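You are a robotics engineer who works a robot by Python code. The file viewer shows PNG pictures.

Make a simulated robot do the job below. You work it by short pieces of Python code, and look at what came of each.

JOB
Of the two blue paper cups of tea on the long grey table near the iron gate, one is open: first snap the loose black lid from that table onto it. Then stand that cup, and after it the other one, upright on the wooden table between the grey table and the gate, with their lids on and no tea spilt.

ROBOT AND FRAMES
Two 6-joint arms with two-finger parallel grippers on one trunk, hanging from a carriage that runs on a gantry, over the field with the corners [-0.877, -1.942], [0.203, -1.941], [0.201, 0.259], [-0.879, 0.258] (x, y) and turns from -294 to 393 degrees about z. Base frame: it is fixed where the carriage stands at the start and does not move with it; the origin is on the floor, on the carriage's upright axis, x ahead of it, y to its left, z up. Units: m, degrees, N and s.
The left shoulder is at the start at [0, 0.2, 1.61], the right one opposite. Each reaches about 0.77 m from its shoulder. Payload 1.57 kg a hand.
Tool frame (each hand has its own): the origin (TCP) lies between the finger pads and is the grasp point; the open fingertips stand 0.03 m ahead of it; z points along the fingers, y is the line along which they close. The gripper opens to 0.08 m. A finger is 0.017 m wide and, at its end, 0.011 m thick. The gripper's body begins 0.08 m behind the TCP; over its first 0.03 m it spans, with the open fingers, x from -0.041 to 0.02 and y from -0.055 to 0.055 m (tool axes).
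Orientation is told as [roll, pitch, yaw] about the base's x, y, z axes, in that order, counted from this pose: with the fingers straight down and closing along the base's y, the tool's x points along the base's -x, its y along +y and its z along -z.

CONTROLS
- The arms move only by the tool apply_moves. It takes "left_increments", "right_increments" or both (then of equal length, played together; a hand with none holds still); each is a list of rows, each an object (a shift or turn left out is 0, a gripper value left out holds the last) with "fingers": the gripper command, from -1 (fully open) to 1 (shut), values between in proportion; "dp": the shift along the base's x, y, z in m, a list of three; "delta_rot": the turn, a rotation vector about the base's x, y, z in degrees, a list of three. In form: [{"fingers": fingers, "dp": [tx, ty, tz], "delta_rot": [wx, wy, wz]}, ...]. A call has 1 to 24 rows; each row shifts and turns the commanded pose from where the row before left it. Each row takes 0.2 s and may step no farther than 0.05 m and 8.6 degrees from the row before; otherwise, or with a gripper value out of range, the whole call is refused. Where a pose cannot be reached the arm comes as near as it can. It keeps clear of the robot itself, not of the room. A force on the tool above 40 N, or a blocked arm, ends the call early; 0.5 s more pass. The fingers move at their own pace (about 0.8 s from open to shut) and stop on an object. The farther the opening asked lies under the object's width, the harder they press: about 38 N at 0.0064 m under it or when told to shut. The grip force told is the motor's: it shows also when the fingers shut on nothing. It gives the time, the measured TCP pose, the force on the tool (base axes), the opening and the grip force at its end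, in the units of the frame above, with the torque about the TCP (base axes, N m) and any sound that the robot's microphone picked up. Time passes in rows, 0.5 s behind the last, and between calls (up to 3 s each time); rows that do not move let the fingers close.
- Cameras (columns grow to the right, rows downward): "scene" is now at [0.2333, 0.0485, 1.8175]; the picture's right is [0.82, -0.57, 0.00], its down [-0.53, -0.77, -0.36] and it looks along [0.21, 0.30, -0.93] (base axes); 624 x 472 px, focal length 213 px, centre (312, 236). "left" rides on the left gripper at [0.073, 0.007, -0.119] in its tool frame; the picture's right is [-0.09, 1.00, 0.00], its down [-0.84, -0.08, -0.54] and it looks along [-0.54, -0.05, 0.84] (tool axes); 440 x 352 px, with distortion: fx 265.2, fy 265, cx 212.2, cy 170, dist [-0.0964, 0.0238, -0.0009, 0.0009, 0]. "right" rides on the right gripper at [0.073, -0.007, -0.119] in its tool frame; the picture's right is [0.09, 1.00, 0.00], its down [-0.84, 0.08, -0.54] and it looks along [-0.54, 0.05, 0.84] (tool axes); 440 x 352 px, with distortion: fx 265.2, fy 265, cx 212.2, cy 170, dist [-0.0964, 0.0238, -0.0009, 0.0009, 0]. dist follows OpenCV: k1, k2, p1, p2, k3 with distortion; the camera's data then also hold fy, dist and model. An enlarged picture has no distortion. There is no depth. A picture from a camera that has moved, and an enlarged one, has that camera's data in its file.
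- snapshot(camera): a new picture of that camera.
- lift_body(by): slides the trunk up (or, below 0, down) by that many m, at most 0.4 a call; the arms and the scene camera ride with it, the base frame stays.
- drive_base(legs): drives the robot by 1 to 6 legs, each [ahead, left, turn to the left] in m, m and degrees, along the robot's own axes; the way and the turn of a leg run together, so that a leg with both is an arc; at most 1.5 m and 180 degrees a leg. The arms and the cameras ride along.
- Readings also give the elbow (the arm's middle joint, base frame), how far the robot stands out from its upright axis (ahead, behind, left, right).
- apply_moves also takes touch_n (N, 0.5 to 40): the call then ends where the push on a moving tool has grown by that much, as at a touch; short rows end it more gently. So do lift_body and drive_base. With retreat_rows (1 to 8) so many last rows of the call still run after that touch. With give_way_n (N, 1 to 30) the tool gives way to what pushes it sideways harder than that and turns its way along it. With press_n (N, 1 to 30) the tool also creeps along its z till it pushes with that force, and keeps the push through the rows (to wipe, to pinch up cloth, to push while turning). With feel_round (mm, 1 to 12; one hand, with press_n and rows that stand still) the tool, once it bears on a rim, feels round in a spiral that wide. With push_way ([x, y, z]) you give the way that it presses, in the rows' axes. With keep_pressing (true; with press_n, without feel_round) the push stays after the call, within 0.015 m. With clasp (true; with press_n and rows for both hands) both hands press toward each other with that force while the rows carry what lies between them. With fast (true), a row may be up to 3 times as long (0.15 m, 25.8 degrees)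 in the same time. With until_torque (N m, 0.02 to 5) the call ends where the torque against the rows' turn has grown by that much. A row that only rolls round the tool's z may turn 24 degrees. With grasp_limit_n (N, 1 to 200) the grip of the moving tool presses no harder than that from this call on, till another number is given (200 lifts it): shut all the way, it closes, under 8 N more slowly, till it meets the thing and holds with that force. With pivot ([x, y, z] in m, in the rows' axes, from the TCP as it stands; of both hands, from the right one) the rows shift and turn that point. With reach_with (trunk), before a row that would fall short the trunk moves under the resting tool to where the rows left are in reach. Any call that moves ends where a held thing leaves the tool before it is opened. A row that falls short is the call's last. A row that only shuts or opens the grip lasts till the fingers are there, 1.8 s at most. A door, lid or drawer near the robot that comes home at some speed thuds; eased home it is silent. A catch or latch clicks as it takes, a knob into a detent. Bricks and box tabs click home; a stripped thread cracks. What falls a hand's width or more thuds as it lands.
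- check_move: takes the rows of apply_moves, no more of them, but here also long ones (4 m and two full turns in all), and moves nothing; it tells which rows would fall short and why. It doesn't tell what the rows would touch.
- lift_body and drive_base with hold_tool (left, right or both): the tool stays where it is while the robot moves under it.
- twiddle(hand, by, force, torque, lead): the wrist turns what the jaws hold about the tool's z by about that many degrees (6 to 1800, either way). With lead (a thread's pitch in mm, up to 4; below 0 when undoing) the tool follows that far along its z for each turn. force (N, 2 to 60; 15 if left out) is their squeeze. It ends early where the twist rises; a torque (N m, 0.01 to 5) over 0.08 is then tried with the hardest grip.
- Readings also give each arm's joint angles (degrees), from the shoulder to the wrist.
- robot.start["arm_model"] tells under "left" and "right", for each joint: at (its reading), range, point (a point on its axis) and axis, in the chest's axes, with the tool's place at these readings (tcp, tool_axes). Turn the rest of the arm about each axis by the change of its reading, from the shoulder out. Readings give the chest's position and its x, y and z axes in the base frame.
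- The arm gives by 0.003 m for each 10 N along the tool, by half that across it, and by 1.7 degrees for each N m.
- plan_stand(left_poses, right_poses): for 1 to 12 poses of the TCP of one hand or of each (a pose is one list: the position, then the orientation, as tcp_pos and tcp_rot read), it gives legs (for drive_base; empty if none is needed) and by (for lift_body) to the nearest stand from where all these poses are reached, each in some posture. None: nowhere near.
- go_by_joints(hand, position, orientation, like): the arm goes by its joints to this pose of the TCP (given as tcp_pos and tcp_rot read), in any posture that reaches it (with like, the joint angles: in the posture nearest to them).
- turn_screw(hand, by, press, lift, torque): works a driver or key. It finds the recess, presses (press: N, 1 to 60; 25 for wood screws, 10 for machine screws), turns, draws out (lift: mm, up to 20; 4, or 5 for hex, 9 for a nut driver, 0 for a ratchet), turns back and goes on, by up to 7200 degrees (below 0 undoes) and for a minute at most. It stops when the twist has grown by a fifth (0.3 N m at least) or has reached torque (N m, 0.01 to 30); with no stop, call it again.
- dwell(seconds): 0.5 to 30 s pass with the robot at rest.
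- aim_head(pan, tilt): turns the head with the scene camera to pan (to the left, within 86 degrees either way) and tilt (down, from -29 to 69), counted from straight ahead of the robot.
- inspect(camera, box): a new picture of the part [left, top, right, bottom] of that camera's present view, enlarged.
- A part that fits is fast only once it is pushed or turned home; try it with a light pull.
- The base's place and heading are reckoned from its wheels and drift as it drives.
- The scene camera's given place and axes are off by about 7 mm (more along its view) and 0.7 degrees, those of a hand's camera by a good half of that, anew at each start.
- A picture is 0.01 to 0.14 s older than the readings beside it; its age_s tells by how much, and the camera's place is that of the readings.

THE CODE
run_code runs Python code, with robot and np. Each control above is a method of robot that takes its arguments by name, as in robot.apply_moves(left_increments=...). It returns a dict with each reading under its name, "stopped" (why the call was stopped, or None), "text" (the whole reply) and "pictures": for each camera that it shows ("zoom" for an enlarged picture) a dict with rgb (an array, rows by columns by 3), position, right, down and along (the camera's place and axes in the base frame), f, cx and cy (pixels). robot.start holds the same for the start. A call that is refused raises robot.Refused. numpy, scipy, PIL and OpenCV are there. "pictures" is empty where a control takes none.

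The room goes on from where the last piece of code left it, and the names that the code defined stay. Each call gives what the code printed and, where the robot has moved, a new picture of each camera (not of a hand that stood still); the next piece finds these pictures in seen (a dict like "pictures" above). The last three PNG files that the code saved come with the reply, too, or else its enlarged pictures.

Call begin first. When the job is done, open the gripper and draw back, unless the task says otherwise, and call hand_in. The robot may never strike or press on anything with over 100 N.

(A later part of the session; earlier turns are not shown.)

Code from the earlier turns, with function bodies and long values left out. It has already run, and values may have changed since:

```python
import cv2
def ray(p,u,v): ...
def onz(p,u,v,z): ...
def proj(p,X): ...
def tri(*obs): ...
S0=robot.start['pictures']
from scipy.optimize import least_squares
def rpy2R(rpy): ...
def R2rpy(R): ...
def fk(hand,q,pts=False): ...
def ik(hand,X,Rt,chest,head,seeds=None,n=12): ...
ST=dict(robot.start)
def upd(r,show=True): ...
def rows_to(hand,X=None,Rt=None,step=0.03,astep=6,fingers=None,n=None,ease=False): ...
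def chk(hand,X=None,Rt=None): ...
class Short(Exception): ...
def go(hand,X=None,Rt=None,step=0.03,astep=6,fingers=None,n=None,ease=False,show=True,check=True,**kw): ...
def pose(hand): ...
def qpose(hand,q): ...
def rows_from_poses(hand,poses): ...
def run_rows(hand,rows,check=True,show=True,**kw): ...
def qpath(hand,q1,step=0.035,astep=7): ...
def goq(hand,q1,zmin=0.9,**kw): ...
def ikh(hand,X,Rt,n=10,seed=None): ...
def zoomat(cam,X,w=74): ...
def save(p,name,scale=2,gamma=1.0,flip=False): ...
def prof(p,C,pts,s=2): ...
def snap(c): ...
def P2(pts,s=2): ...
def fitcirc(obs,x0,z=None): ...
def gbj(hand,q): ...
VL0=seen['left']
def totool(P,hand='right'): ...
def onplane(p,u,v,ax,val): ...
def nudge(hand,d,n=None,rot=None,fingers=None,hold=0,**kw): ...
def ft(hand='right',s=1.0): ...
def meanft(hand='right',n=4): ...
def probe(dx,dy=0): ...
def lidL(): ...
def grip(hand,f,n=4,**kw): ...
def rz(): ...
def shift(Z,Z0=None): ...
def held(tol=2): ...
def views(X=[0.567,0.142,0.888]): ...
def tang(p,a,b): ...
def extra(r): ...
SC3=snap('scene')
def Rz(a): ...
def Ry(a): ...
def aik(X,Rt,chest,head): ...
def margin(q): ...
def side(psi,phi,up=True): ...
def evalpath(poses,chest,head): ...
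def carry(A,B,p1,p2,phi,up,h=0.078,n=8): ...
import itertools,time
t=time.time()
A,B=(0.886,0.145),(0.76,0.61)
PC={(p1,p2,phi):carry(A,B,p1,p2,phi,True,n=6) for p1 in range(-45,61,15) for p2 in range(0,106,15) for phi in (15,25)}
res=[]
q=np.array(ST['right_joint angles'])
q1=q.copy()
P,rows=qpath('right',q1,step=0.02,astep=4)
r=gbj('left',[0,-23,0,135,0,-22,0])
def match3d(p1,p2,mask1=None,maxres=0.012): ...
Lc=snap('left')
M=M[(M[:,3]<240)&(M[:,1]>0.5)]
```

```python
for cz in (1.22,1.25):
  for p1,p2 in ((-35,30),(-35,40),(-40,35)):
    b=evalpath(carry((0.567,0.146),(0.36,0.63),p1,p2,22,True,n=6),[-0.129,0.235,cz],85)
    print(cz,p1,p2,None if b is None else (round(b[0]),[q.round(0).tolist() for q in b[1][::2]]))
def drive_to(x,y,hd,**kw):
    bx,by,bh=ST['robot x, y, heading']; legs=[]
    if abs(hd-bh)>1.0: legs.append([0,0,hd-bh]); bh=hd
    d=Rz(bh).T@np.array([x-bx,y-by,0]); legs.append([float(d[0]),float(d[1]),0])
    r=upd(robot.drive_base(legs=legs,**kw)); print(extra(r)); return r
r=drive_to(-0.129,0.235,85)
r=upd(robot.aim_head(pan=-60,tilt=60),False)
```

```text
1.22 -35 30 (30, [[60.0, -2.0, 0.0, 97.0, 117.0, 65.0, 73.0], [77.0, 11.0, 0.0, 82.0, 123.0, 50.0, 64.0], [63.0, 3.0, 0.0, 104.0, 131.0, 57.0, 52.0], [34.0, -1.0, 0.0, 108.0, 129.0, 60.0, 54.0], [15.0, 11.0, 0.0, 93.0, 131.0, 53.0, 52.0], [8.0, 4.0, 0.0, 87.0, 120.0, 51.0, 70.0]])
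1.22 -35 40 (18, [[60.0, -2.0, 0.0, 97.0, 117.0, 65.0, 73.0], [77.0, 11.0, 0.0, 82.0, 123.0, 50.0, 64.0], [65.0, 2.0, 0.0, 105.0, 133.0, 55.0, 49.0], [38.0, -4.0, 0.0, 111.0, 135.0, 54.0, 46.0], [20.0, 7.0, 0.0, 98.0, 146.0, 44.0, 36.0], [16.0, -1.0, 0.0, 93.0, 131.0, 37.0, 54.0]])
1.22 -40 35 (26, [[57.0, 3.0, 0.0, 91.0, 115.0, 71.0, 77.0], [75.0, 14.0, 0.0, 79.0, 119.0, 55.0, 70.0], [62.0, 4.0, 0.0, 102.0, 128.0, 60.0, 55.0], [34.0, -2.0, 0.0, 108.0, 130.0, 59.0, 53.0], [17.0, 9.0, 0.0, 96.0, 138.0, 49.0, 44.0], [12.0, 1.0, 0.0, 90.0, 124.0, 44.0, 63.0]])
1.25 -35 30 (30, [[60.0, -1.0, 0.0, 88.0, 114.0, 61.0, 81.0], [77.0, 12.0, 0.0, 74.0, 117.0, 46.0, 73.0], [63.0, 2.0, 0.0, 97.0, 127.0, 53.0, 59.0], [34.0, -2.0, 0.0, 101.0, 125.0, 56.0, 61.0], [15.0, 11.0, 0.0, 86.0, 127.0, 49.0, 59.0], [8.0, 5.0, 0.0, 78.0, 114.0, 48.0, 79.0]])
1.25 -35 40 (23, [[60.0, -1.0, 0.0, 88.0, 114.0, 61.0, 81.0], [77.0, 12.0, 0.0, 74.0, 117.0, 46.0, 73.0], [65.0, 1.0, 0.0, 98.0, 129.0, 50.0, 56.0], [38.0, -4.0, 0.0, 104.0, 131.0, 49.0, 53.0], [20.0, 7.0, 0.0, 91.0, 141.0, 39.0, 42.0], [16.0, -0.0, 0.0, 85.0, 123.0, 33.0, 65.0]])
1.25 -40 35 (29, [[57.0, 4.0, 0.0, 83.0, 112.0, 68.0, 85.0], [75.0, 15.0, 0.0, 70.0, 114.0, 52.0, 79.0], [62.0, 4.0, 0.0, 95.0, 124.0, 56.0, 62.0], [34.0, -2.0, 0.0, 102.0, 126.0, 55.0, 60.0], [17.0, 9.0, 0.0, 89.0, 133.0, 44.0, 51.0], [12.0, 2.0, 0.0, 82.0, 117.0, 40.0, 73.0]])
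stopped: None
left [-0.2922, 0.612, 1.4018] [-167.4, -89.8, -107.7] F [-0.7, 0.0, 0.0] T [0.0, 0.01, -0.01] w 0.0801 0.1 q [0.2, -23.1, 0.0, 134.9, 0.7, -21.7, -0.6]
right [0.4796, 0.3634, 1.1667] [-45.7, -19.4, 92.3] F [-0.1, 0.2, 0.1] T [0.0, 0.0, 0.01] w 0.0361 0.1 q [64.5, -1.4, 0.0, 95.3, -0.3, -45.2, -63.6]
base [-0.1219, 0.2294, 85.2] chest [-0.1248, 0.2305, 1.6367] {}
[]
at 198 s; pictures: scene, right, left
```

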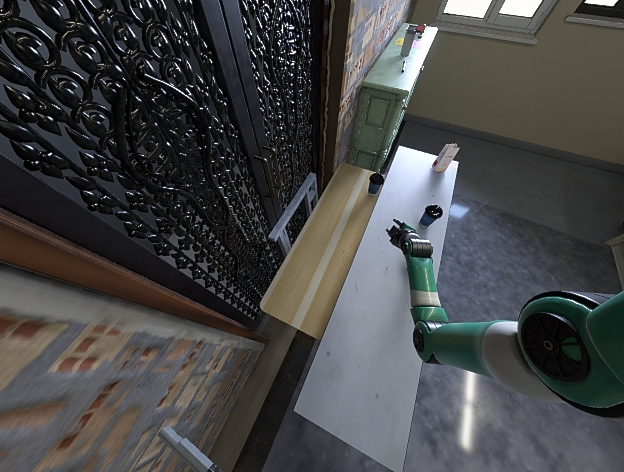

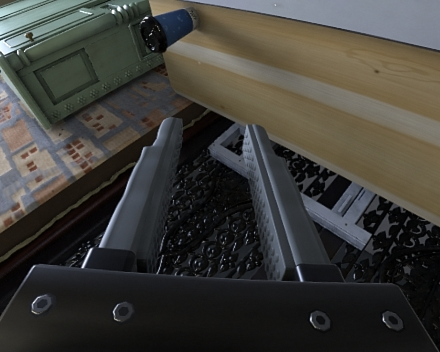

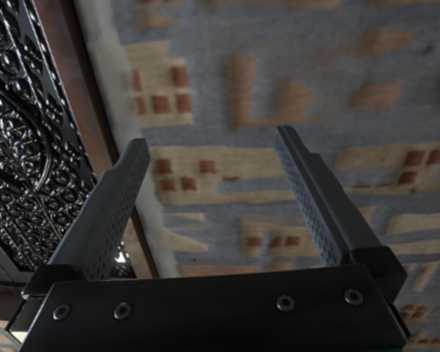

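```python
C1=np.array([0.567,0.146]); PSI=-35; PHI=22
d1=np.array([np.cos(np.radians(PSI)),np.sin(np.radians(PSI)),0]); RS=side(PSI,PHI)
def heading(): return np.degrees(np.arctan2(ST['chest axes'][0][1],ST['chest axes'][0][0]))
ch=np.array(ST['chest position']); ch[2]=1.25
sol=aik(np.array([*C1,0.826])-0.13*d1,RS,ch,heading()); print([s.round(0) for s in sol])
q=[s for s in sol if s[5]>0 and s[4]>0 and s[0]>0][0]; print(qpose('right',q))
r=gbj('right',q); print(extra(r))
grip('right',-1,grasp_limit_n=20)
```

```text
[array([ 55.,  -3.,   0.,  93., -66., -67., -99.]), array([ 55.,  -3.,   0.,  93., 114.,  67.,  81.])]
(array([0.46055204, 0.22066616, 1.21274145]), array([[ 3.06843805e-01, -5.73489445e-01,  7.59542912e-01],
       [-2.14855150e-01, -8.19181631e-01, -5.31721169e-01],
       [ 9.27187663e-01, -3.63579474e-05, -3.74597190e-01]]))
stopped: None
left [-0.2926, 0.6123, 1.4018] [-164.3, -89.8, -110.7] F [0.3, 0.0, -0.4] T [-0.01, 0.03, 0.0] w 0.0801 0.1 q [0.2, -23.1, 0.0, 134.9, 0.7, -21.7, -0.6]
right [0.4599, 0.22, 1.2122] [-0.6, 68.1, 144.5] F [-0.2, -0.1, -0.2] T [0.02, 0.03, 0.01] w 0.0361 0.1 q [54.4, -3.7, 0.0, 93.3, 113.6, 67.1, 81.0]
base [-0.1223, 0.2297, 85.2] chest [-0.1252, 0.2308, 1.6367] {}
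[]
right z [0.4601, 0.2201, 1.2124] w 0.0795 0.0 None
at 203 s; pictures: scene, right
```

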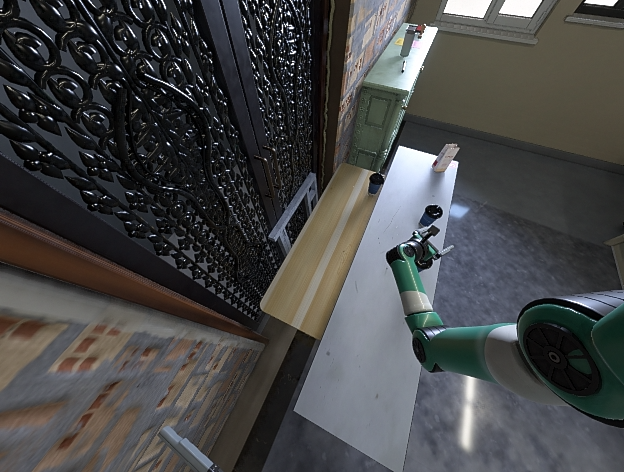

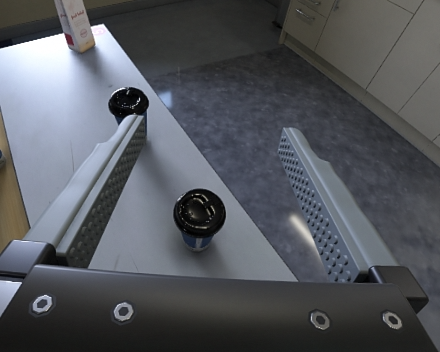

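```python
V8=snap('right'); print(onz(V8,199.5,210,0.907))
r=upd(robot.lift_body(by=-0.26)); assert r['stopped'] is None
V9=snap('right'); print(proj(V9,[[*C1,0.9],[*C1,0.75]]))
```

```text
[0.56284954 0.14900064 0.907     ]
stopped: None
left [-0.2921, 0.6132, 1.1413] [-169.4, -89.9, -105.7] F [-0.5, -0.1, 0.8] T [0.0, -0.03, 0.03] w 0.0801 0.0 q [0.2, -23.2, 0.0, 134.4, 0.7, -21.0, -0.6]
right [0.4596, 0.2203, 0.9526] [0.6, 68.0, 145.6] F [0.0, -0.8, 0.2] T [0.0, -0.01, -0.03] w 0.0795 0.0 q [54.5, -3.5, 0.0, 92.7, 113.8, 67.1, 80.8]
base [-0.1223, 0.2297, 85.2] chest [-0.1239, 0.2304, 1.3789] {}
[[212.04966732  91.07170944]
 [202.71053936 175.61790913]]
at 207 s; pictures: scene, right, left
```

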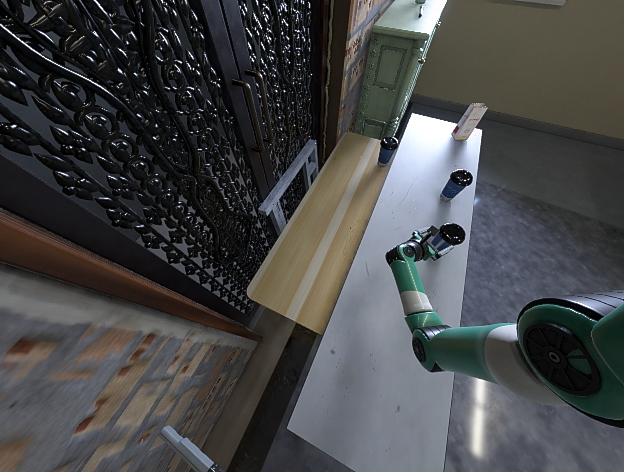

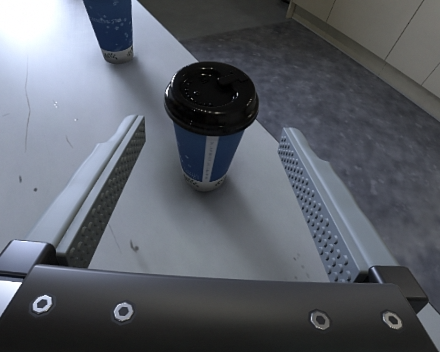

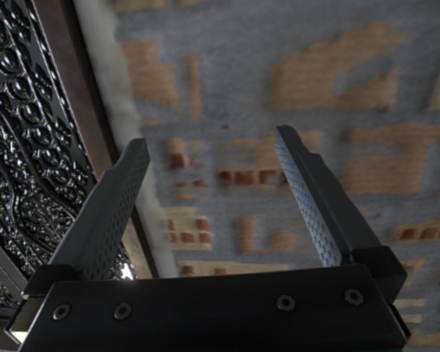

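```python
r=upd(robot.lift_body(by=-0.10)); assert r['stopped'] is None
r=upd(robot.lift_body(by=-0.035,touch_n=4)); assert r['stopped'] is None
DEL=np.array([-0.006,-0.0007,0.008])
def cor(p):
    p=dict(p); p['position']=np.array(p['position'])+pose('right')[1]@DEL; return p
V10=cor(snap('right'))
Zc1=cor(robot.inspect(camera='right',box=[110,0,320,168])['pictures']['zoom']); save(Zc1,'a.png',2,0.7)
```

```text
stopped: None
left [-0.292, 0.6141, 1.0426] [-169.6, -89.9, -105.2] F [0.3, -0.6, -0.5] T [0.04, 0.04, -0.01] w 0.0801 0.1 q [0.2, -23.1, 0.0, 134.7, 0.7, -21.4, -0.6]
right [0.4597, 0.2199, 0.8538] [0.6, 68.0, 145.6] F [-0.2, -0.6, -0.2] T [-0.02, -0.01, 0.0] w 0.0795 0.0 q [54.5, -3.5, 0.0, 93.0, 113.9, 67.2, 80.5]
base [-0.1223, 0.2297, 85.2] chest [-0.1253, 0.2299, 1.277] {}
stopped: None
left [-0.2915, 0.6135, 1.007] [-163.3, -90.0, -111.7] F [0.3, 0.0, -0.1] T [0.01, -0.01, -0.03] w 0.0801 0.1 q [0.2, -23.1, 0.0, 135.0, 0.7, -21.7, -0.6]
right [0.4601, 0.2208, 0.8192] [0.5, 68.0, 145.6] F [-0.6, -0.4, -0.8] T [0.05, -0.03, 0.03] w 0.0795 0.1 q [54.5, -3.5, 0.0, 93.4, 114.1, 67.4, 80.1]
base [-0.1223, 0.2297, 85.2] chest [-0.1251, 0.2313, 1.2422] {}
at 211 s; pictures: scene, right, left, a.png
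```

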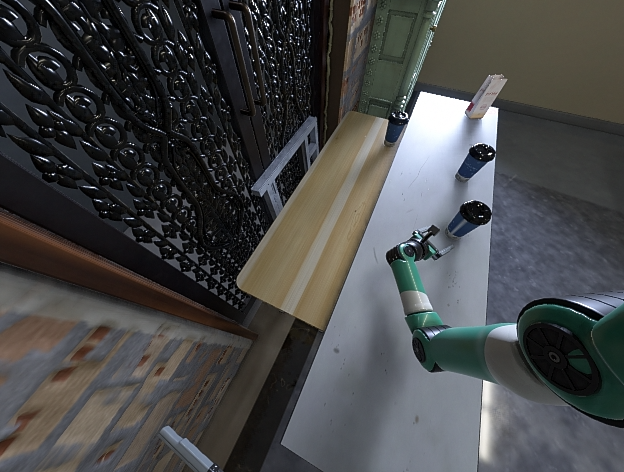

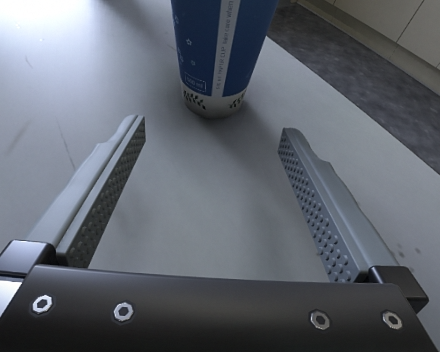

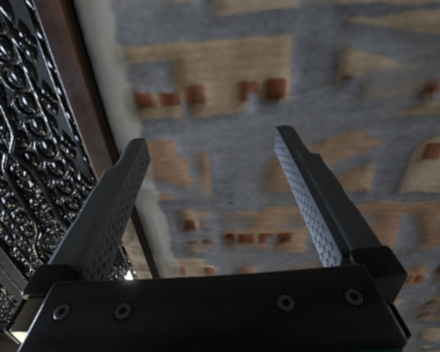

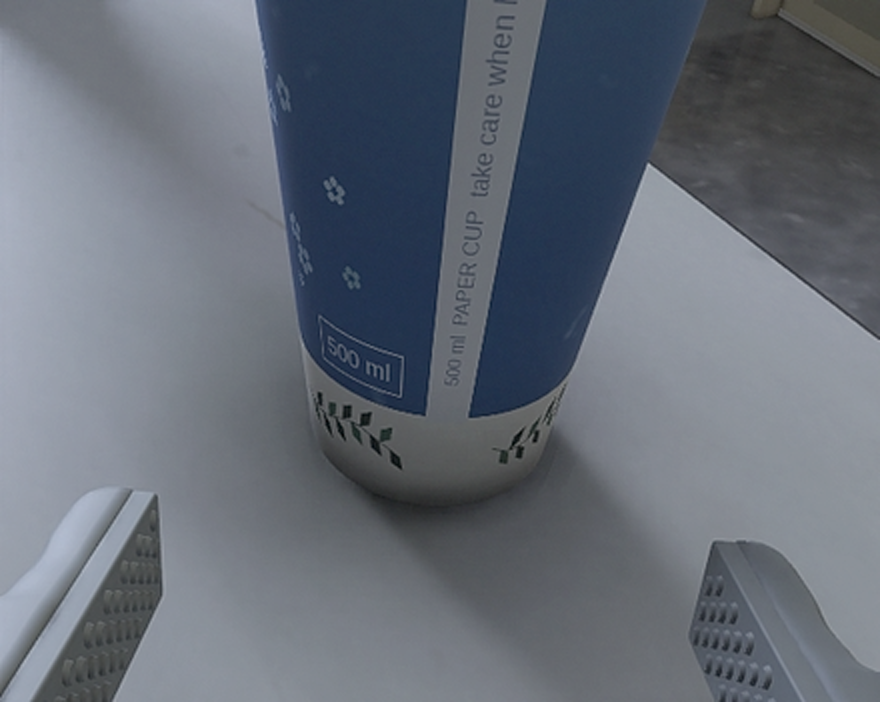

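```python
def fitcone(p,left,right,base,z0,C0):
    # walls: tangent planes; base: points on the bottom circle
    o,nL=tang(p,*left);_,nR=tang(p,*right)
    c0=np.array([*C0,z0+0.05]); nL=nL*np.sign((c0-o)@nL); nR=nR*np.sign((c0-o)@nR)
    B=[onz(p,u,v,z0)[:2] for u,v in base]
    def f(x):
        e=[np.linalg.norm(b-x[:2])-x[2] for b in B]
        for n in (nL,nR):
            for h in (0.02,0.08): e.append(2*((np.array([x[0],x[1],z0+h])-o)@n-(x[2]+x[3]*h)*np.hypot(n[0],n[1])))
        return e
    s=least_squares(f,[*C0,0.029,0.1]); return s.x,np.abs(s.fun).max()
x,e=fitcone(Zc1,P2([(256,2),(301,340)]),P2([(705,3),(578,357)]),P2([(318,445),(345,477),(385,498),(435,505),(485,497),(525,474),(546,445)]),0.7496,C1); print(x.round(4),e)
C1=x[:2]
n1=np.array([-d1[1],d1[0],0])
r=go('right',np.array([*C1,0.817])-0.055*d1,RS,step=0.012,ease=True,touch_n=3)
Zc1=cor(robot.inspect(camera='right',box=[110,30,320,198])['pictures']['zoom']); save(Zc1,'a.png',2,0.7)
```

```text
[0.5703 0.1452 0.0295 0.0983] 0.0006671859731493916
stopped: None
left [-0.2914, 0.6135, 1.007] [-165.8, -89.8, -109.2] F [-0.1, 0.7, -0.1] T [0.03, 0.03, 0.02] w 0.0801 0.0 q [0.2, -23.1, 0.0, 134.9, 0.7, -21.7, -0.6]
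right [0.5253, 0.1775, 0.8151] [-0.4, 68.0, 144.7] F [-0.7, 0.0, -0.3] T [-0.04, 0.01, -0.01] w 0.0795 0.0 q [68.4, 4.8, 0.0, 83.0, 115.8, 53.7, 76.1]
base [-0.1223, 0.2297, 85.2] chest [-0.1251, 0.2313, 1.2423] {}
at 215 s; pictures: scene, right, a.png
```

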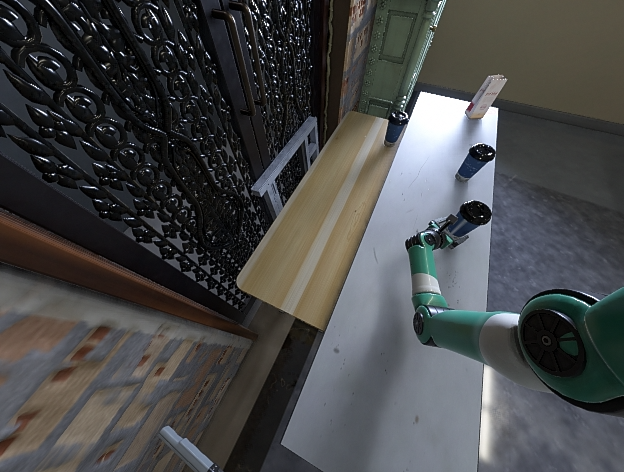

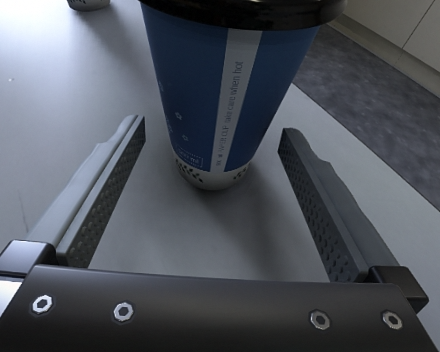

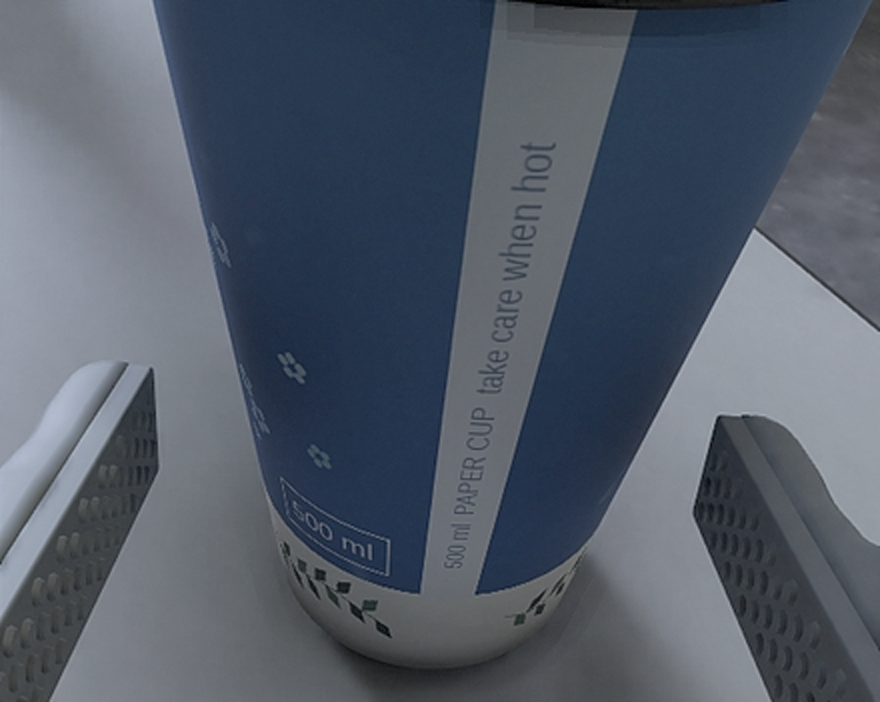

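```python
x,e=fitcone(Zc1,P2([(153,2),(264,490)]),P2([(868,3),(600,520)]),P2([(295,597),(325,634),(370,659),(425,668),(480,661),(530,638),(565,603)]),0.7496,C1); print(x.round(4),e)
C1=x[:2]; rel=np.array([*C1,0])-np.array([*ST['right_tcp_pos'][:2],0]); print('along',rel@d1,'lat',rel@n1)
r=nudge('right',(rel@n1)*n1,n=1,hold=1,show=False)
r=nudge('right',(rel@d1+0.002)*d1+np.array([0,0,0.003]),n=16,touch_n=2.5); print(extra(r))
Zc1=cor(robot.inspect(camera='right',box=[90,60,340,260])['pictures']['zoom']); save(Zc1,'a.png',2,0.7)
Zs=zoomat('scene',[*C1,0.83],110); save(Zs,'b.png',1.5,0.8)
```

```text
[0.5705 0.1458 0.0296 0.0966] 0.0011395769976966924
along 0.05522062901336981 lat 2.1619178311154654e-05
stopped: None
left [-0.2913, 0.6135, 1.007] [-162.6, -89.7, -112.4] F [0.4, 0.3, 0.6] T [0.0, -0.03, -0.03] w 0.0801 0.1 q [0.2, -23.1, 0.0, 134.9, 0.7, -21.7, -0.7]
right [0.5719, 0.1429, 0.8187] [-0.4, 68.2, 144.8] F [-0.6, -0.6, 1.2] T [-0.01, 0.02, -0.01] w 0.0795 0.1 q [76.4, 12.5, 0.0, 73.2, 116.7, 45.6, 73.9]
base [-0.1223, 0.2297, 85.2] chest [-0.1249, 0.2313, 1.2423] {}
[]
at 219 s; pictures: scene, right, left, a.png, b.png
```

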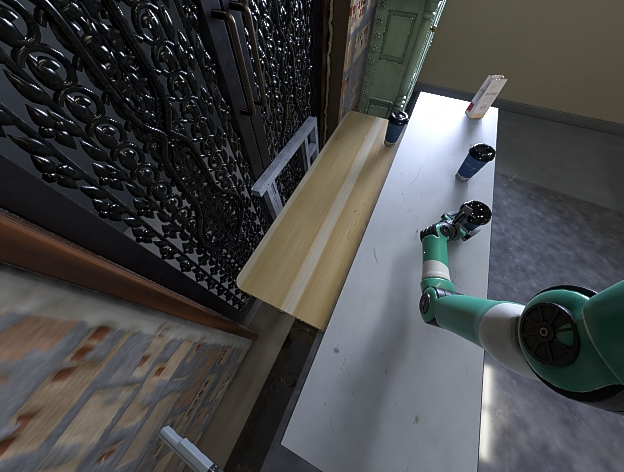

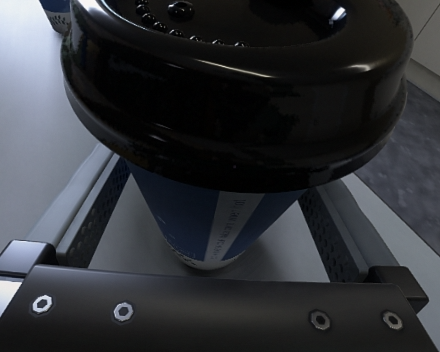

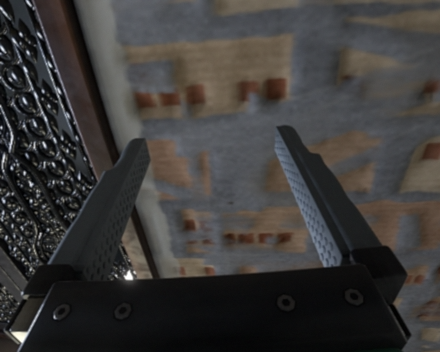

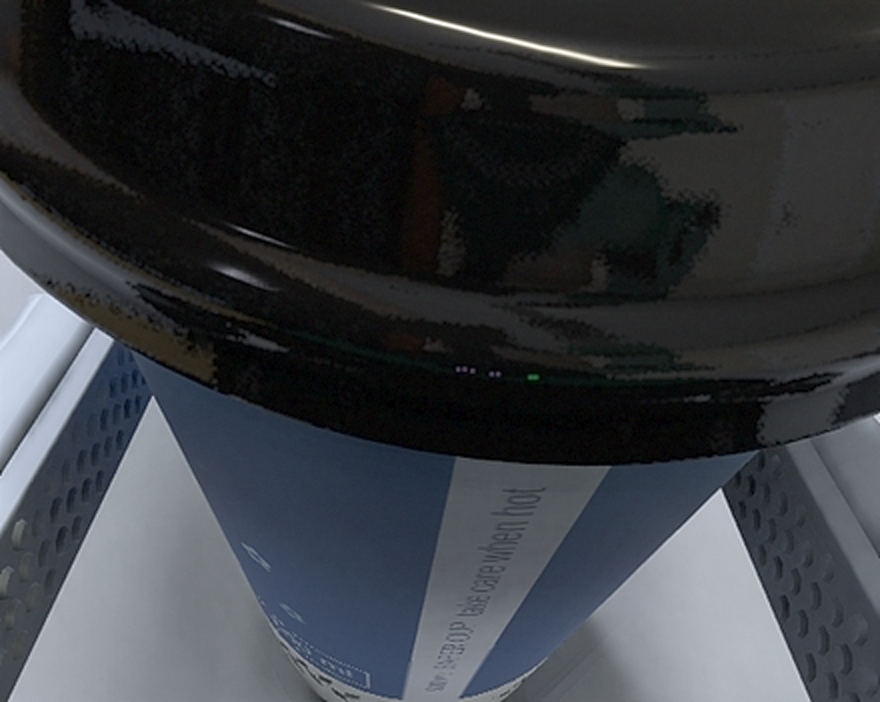

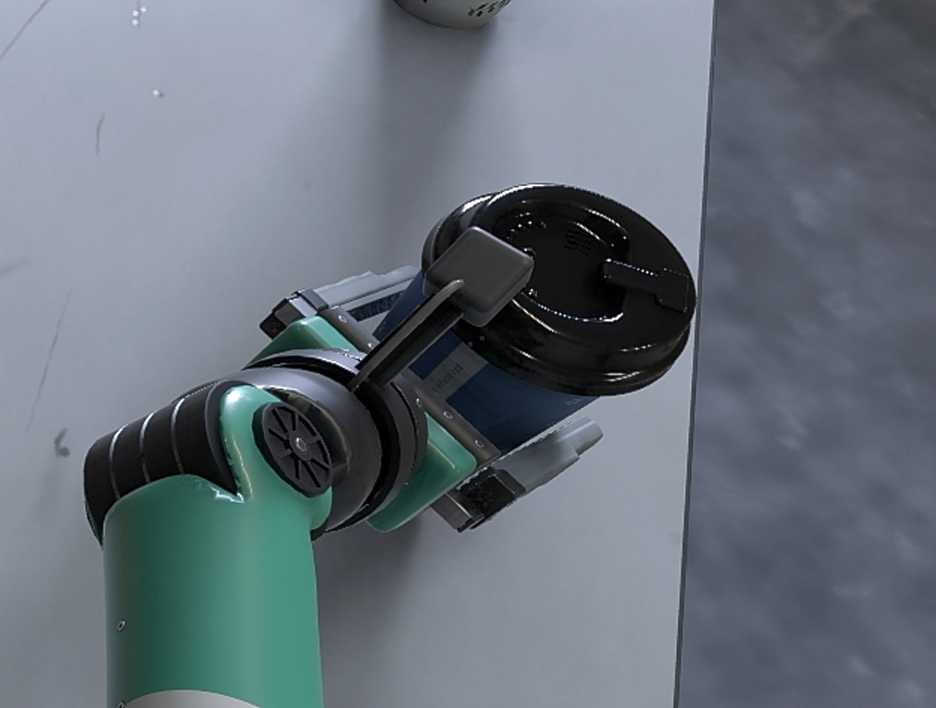

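```python
r=nudge('right',0.001*n1+np.array([0,0,0.005]),n=4,hold=2,show=False)
r=grip('right',1,n=6,grasp_limit_n=7.5); print(extra(r))
r=grip('right',1,n=3,grasp_limit_n=10); print(extra(r))
F0,T0=meanft(n=2); print(F0,T0)
VG=snap('right'); PGc=pose('right')
r=nudge('right',[0,0,0.012],n=10,hold=3); print(extra(r))
F,T=meanft(n=3); print(F,T)
VG2=snap('right')
save(np.hstack([VG['rgb'],VG2['rgb']]),'a.png',1.5,0.7)
```

```text
right z [0.573, 0.1444, 0.8233] w 0.0717 7.0 None
[]
right z [0.573, 0.1444, 0.8233] w 0.0708 7.9 None
[]
[-0.29   0.195  0.225] [-0.015  0.015  0.01 ]
stopped: None
left [-0.2918, 0.6136, 1.007] [-170.0, -89.8, -105.0] F [-0.1, 0.4, -0.4] T [0.01, 0.02, -0.01] w 0.0801 0.1 q [0.2, -23.1, 0.0, 134.9, 0.7, -21.7, -0.6]
right [0.5729, 0.1441, 0.8356] [-0.4, 68.2, 144.2] F [0.5, -0.8, -4.5] T [-0.01, -0.03, -0.01] w 0.0706 7.4 q [76.1, 12.3, 0.0, 77.7, 119.9, 48.2, 69.2]
base [-0.1223, 0.2297, 85.2] chest [-0.1253, 0.2313, 1.2423] {}
[]
[ 0.17333333 -0.11333333 -4.13      ] [-0.04666667 -0.03333333  0.01333333]
at 230 s; pictures: scene, right, left, a.png
```

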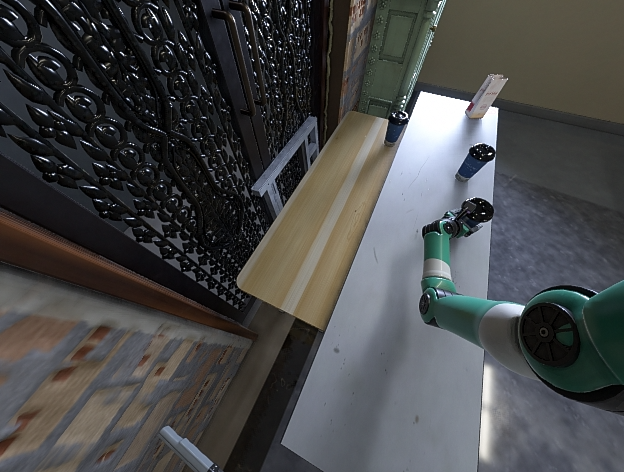

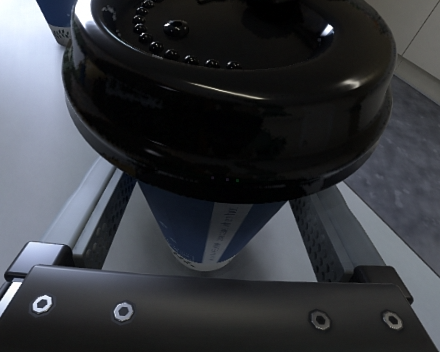

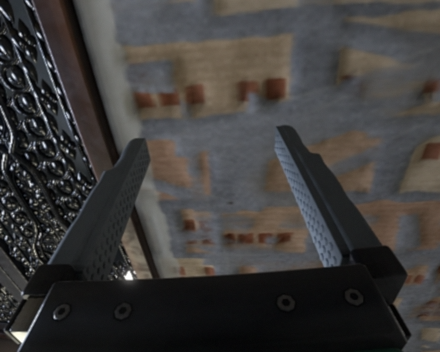

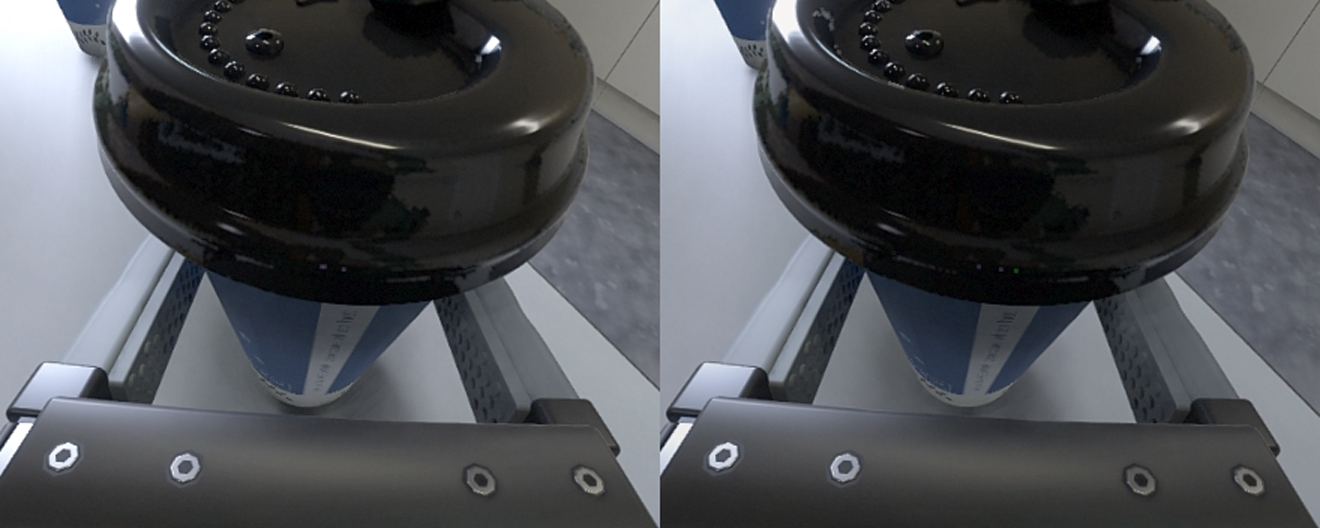

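```python
def cupshift(V0):
    V=snap('right'); out=[]
    for (x0,y0,x1,y1) in [(205,212,250,252),(175,248,240,272)]:
        a=V0['rgb'].astype(np.float32).mean(2); b=V['rgb'].astype(np.float32).mean(2)
        m=cv2.matchTemplate(b[y0-15:y1+15,x0-15:x1+15],a[y0:y1,x0:x1],cv2.TM_CCOEFF_NORMED)
        _,mx,_,l=cv2.minMaxLoc(m); out.append((l[0]-15,l[1]-15,round(mx,2)))
    return out
def carry_to(B,psi2,z,V0,nseg=3):
    X0,R_0=pose('right'); p0=np.degrees(np.arctan2(R_0[1,2],R_0[0,2])); w0=ST['right_width']
    for s in np.linspace(0,1,nseg+1)[1:]:
        X=X0+(np.array([*B,z])-X0)*s
        r=go('right',X,side(p0+(psi2-p0)*s,PHI),n=24,ease=True,show=False)
        cs=cupshift(V0); print(ST['right_tcp_pos'],ST['right_tcp_rot'],ST['right_wrist_force'],ST['right_width'],ST['right_grip_force'],ST['right_joint angles'],cs,extra(r))
        if abs(ST['right_width']-w0)>0.002 or max(abs(cs[0][0]),abs(cs[0][1]))>4: raise Short('slip?')
r=go('right',[0.573,0.144,0.865],RS,n=10,ease=True,show=False); print(cupshift(VG2))
carry_to((0.37,0.62),32,0.865,VG2)
```

```text
[(0, 0, 0.91), (0, 0, 0.7)]
[0.505, 0.3026, 0.8656] [-0.1, 67.5, 167.7] [0.4, -0.1, -4.0] 0.0706 7.5 [54.6, -1.2, 0.0, 102.4, 129.0, 53.7, 55.6] [(0, 0, 0.85), (0, 0, 0.42)] []
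[0.4371, 0.4606, 0.8654] [0.3, 68.1, -170.3] [0.7, 0.4, -5.1] 0.0706 7.6 [31.5, -1.1, 0.0, 101.7, 127.2, 54.0, 57.5] [(0, 0, 0.8), (0, 0, 0.4)] []
[0.3698, 0.6203, 0.8635] [-0.5, 68.1, -148.6] [0.0, 0.5, -4.1] 0.0706 7.3 [17.1, 9.3, 0.0, 89.0, 131.3, 46.2, 53.5] [(0, 0, 0.81), (0, 0, 0.4)] []
at 248 s; pictures: scene, right
```

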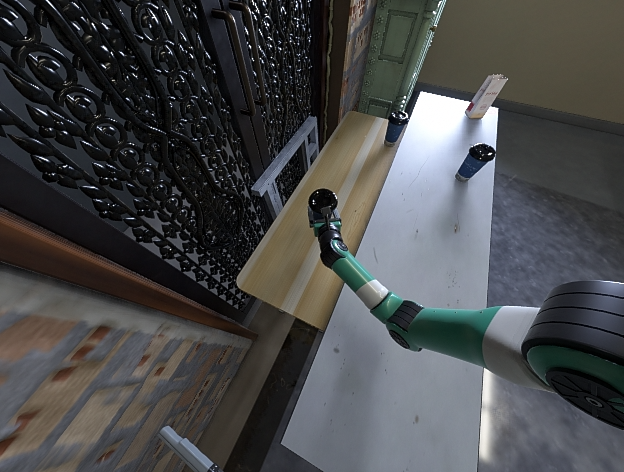

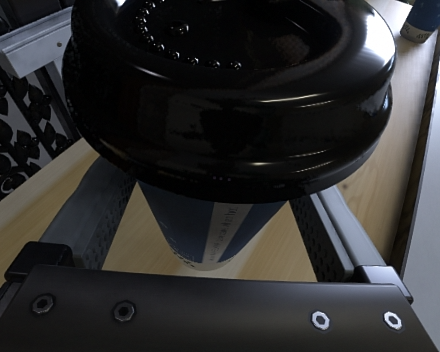

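```python
r=nudge('right',[0,0,-0.04],n=14,touch_n=3); print(extra(r))
if not r['stopped']:
    r=nudge('right',[0,0,-0.034],n=24,touch_n=2.5); print(extra(r))
F,T=meanft(n=2); print(F,T,cupshift(VG2))
```

```text
stopped: None
left [-0.2917, 0.6133, 1.0069] [-168.3, -89.9, -106.7] F [0.7, 0.3, 0.0] T [0.0, -0.02, 0.01] w 0.0801 0.1 q [0.2, -23.1, 0.0, 134.9, 0.7, -21.7, -0.6]
right [0.371, 0.6202, 0.8242] [-0.6, 68.1, -148.6] F [-0.1, 1.0, -3.9] T [0.02, -0.01, 0.0] w 0.0706 7.4 q [17.2, 10.0, 0.0, 78.0, 122.6, 40.0, 65.4]
base [-0.1223, 0.2297, 85.2] chest [-0.1253, 0.2311, 1.2423] {}
[]
stopped: stopped in row 22 (right hand): the force on the tool changed by as much as was asked; the commanded pose now lies on the row's line, as far along as the tool got
left [-0.2918, 0.6133, 1.0069] [-167.0, -89.9, -108.0] F [-1.5, -0.5, -0.2] T [-0.01, 0.0, -0.03] w 0.0801 0.1 q [0.2, -23.1, 0.0, 134.9, 0.7, -21.7, -0.6]
right [0.3697, 0.6195, 0.7972] [-0.5, 68.1, -148.5] F [0.4, 0.3, -3.6] T [0.06, -0.05, 0.02] w 0.0708 7.7 q [17.1, 11.2, 0.0, 69.9, 114.8, 36.7, 75.2]
base [-0.1223, 0.2297, 85.2] chest [-0.1253, 0.2311, 1.2422] {}
["stopped in row 22 (right hand): the force on the tool changed by as much as was asked; the commanded pose now lies on the row's line, as far along as the tool got"]
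[ 0.055 -0.145 -3.995] [ 0.06  -0.045 -0.01 ] [(0, 0, 0.87), (0, 0, 0.65)]
at 257 s; pictures: scene, right
```

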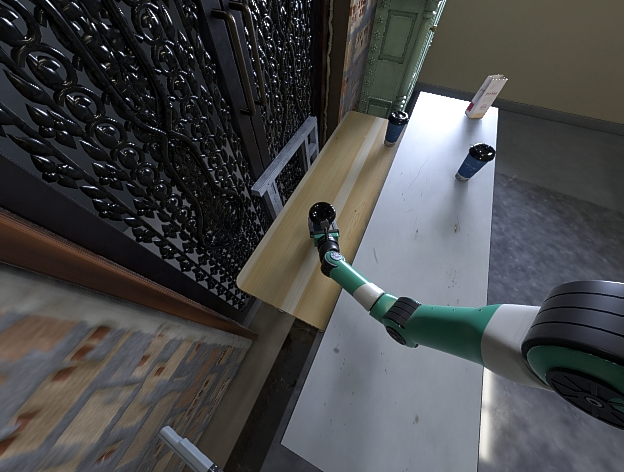

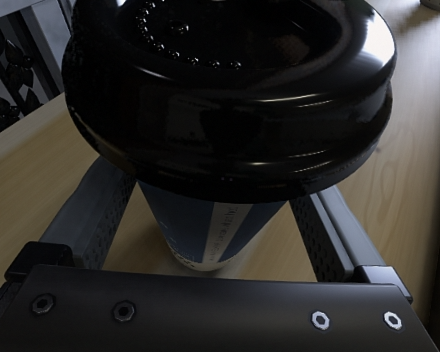

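```python
def settle():
    for i in range(10):
        r=nudge('right',[0,0,-0.0006],n=1,hold=4,show=False); F=r['right_mean force']
        print(ST['right_tcp_pos'],F,ST['right_ft_torque'],extra(r))
        if F[2]>-0.9: return True
    return False
print(settle(),cupshift(VG2))
```

```text
[0.3698, 0.6195, 0.7972] [0.15, -0.14, -2.65] [-0.01, -0.05, 0.01] []
[0.3701, 0.6197, 0.7973] [-1.71, -1.45, 2.82] [-0.03, -0.04, -0.01] []
True [(-1, 2, 0.86), (0, 0, 0.62)]
at 259 s; pictures: scene
```

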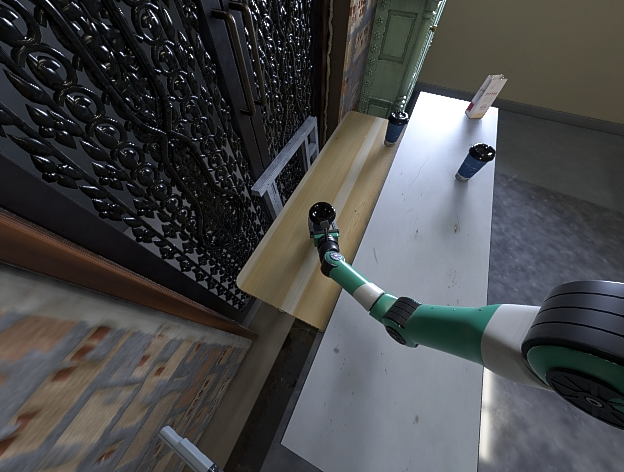

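```python
def release():
    for i in range(4):
        r=grip('right',-1,n=5,grasp_limit_n=20); print(extra(r))
        if ST['right_width']>0.079: return
    raise Short('not open')
release(); F,T=meanft(n=2); print(F,T)
Rn=pose('right')[1]; d2=np.array([Rn[0,2],Rn[1,2],0]); d2/=np.linalg.norm(d2)
r=nudge('right',-0.04*d2+np.array([0,0,-0.003]),n=12,touch_n=2.5); print(extra(r)); assert not r['stopped']
r=nudge('right',-0.07*d2+np.array([0,0,0.02]),n=14,hold=1); print(extra(r))
Zs=zoomat('scene',[0.37,0.62,0.8],110); save(Zs,'b.png',1.5,0.8)
```

```text
right z [0.3701, 0.62, 0.7978] w 0.0799 0.0 None
[]
[-0.165  0.08  -0.205] [ 0.01  -0.02  -0.015]
stopped: None
left [-0.2915, 0.6136, 1.007] [-165.0, -89.8, -110.1] F [-0.3, -0.2, 0.6] T [0.02, 0.02, 0.01] w 0.0801 0.0 q [0.2, -23.1, 0.0, 134.9, 0.7, -21.7, -0.6]
right [0.3362, 0.5992, 0.7935] [-0.5, 68.1, -148.3] F [0.0, 0.9, 0.0] T [-0.01, 0.01, -0.02] w 0.0799 0.2 q [12.3, 4.9, 0.0, 77.4, 114.5, 41.5, 76.6]
base [-0.1223, 0.2297, 85.2] chest [-0.1251, 0.2313, 1.2423] {}
[]
stopped: None
left [-0.2916, 0.6134, 1.007] [-166.1, -89.8, -109.0] F [0.1, 0.9, -0.9] T [-0.01, -0.01, -0.01] w 0.0801 0.0 q [0.2, -23.1, 0.0, 134.9, 0.7, -21.7, -0.6]
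right [0.2775, 0.5612, 0.812] [-0.6, 68.1, -148.4] F [-1.1, -0.6, 0.3] T [0.01, 0.01, -0.02] w 0.0799 0.0 q [1.5, -5.4, 0.0, 93.7, 116.2, 53.7, 75.5]
base [-0.1223, 0.2297, 85.2] chest [-0.1251, 0.2312, 1.2423] {}
[]
at 269 s; pictures: scene, right, b.png
```

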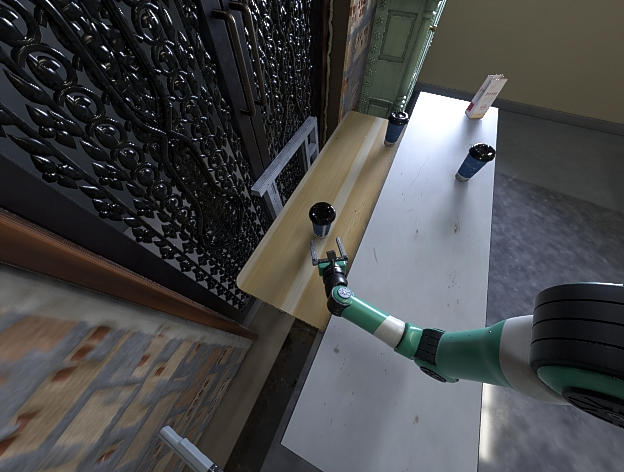

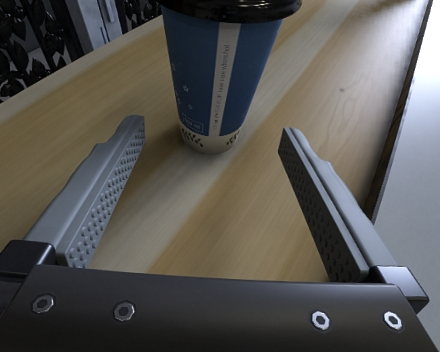

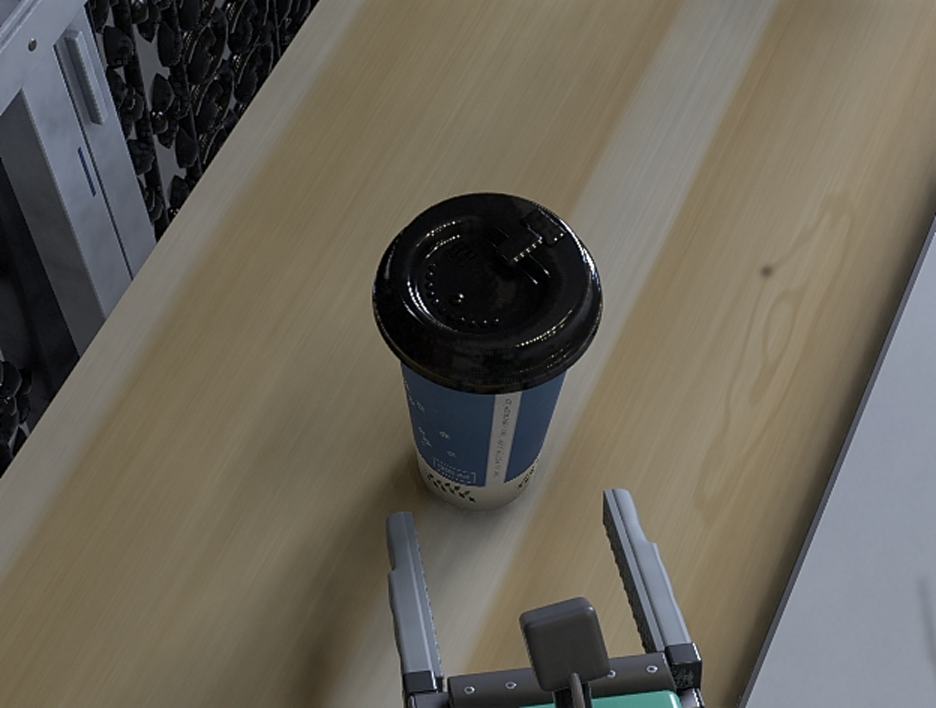

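```python
r=upd(robot.lift_body(by=0.16),False); assert r['stopped'] is None
Zk=robot.inspect(camera='right',box=[120,30,320,230])['pictures']['zoom']; save(Zk,'a.png',2,0.7)
r=goq('right',[54.5,-3.5,0,93.4,114,67.4,80.3],zmin=0.95)
r=drive_to(0.192,0.232,85.2); assert r['stopped'] is None
```

```text
stopped: None
left [-0.292, 0.6147, 1.1674] [-167.7, -89.7, -107.4] F [0.3, -0.2, 0.5] T [-0.01, -0.01, -0.03] w 0.0801 0.1 q [0.3, -23.1, 0.0, 135.0, 0.8, -21.7, -0.7]
right [0.458, 0.2224, 0.9807] [0.2, 67.5, 145.1] F [0.2, -0.2, -0.8] T [0.04, 0.0, -0.04] w 0.0799 0.1 q [53.9, -3.7, 0.0, 94.3, 114.6, 68.4, 79.7]
base [-0.1223, 0.2297, 85.2] chest [-0.1252, 0.2316, 1.4017] {}
stopped: None
left [0.0197, 0.6159, 1.1667] [-159.3, -89.9, -115.7] F [-0.1, 0.3, -1.1] T [-0.02, 0.04, 0.0] w 0.0801 0.1 q [0.3, -23.1, 0.0, 135.0, 0.8, -21.8, -0.6]
right [0.7688, 0.2229, 0.9801] [0.4, 67.6, 145.0] F [0.6, -0.6, -0.2] T [0.0, 0.0, 0.01] w 0.0799 0.0 q [53.9, -3.6, 0.0, 94.2, 114.5, 68.5, 79.8]
base [0.1947, 0.2346, 85.1] chest [0.1855, 0.2329, 1.4013] {}
[]
at 277 s; pictures: scene, right, left, a.png
```

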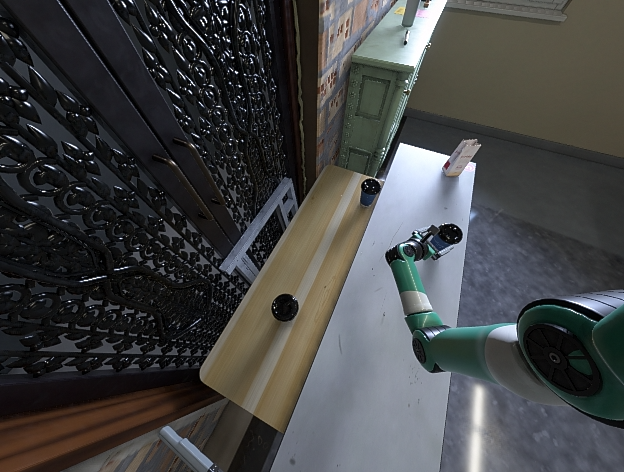

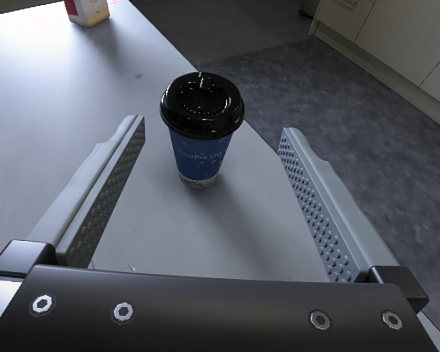

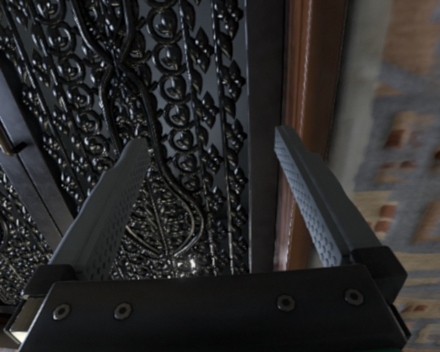

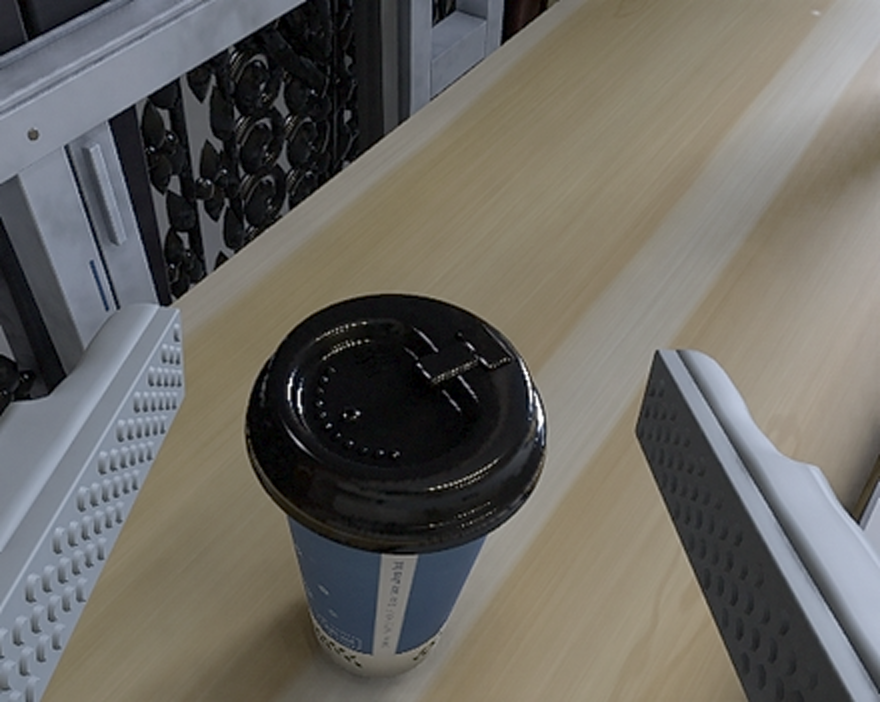

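```python
r=upd(robot.dwell(seconds=1.0),False)
Zk=cor(robot.inspect(camera='right',box=[125,50,285,200])['pictures']['zoom']); save(Zk,'b.png',2,0.7)
print(onz(cor(snap('right')),202,96,0.9015))
r=upd(robot.lift_body(by=-0.12),False); assert r['stopped'] is None
r=upd(robot.lift_body(by=-0.04,touch_n=4)); assert r['stopped'] is None
Zc2=cor(robot.inspect(camera='right',box=[100,0,310,168])['pictures']['zoom']); save(Zc2,'a.png',2,0.7)
```

```text
[0.89415698 0.14910308 0.9015    ]
stopped: None
left [0.0206, 0.6158, 1.0071] [-162.2, -89.8, -112.9] F [0.0, 0.4, 0.3] T [0.02, 0.03, 0.02] w 0.0801 0.0 q [0.3, -23.1, 0.0, 135.0, 0.8, -21.8, -0.7]
right [0.7697, 0.2235, 0.8216] [0.4, 67.6, 145.0] F [0.4, 0.1, -0.4] T [0.05, 0.02, 0.0] w 0.0799 0.0 q [53.9, -3.6, 0.0, 94.2, 114.5, 68.5, 79.8]
base [0.1952, 0.2346, 85.1] chest [0.1865, 0.2316, 1.2412] {}
at 283 s; pictures: scene, right, left, b.png, a.png
```

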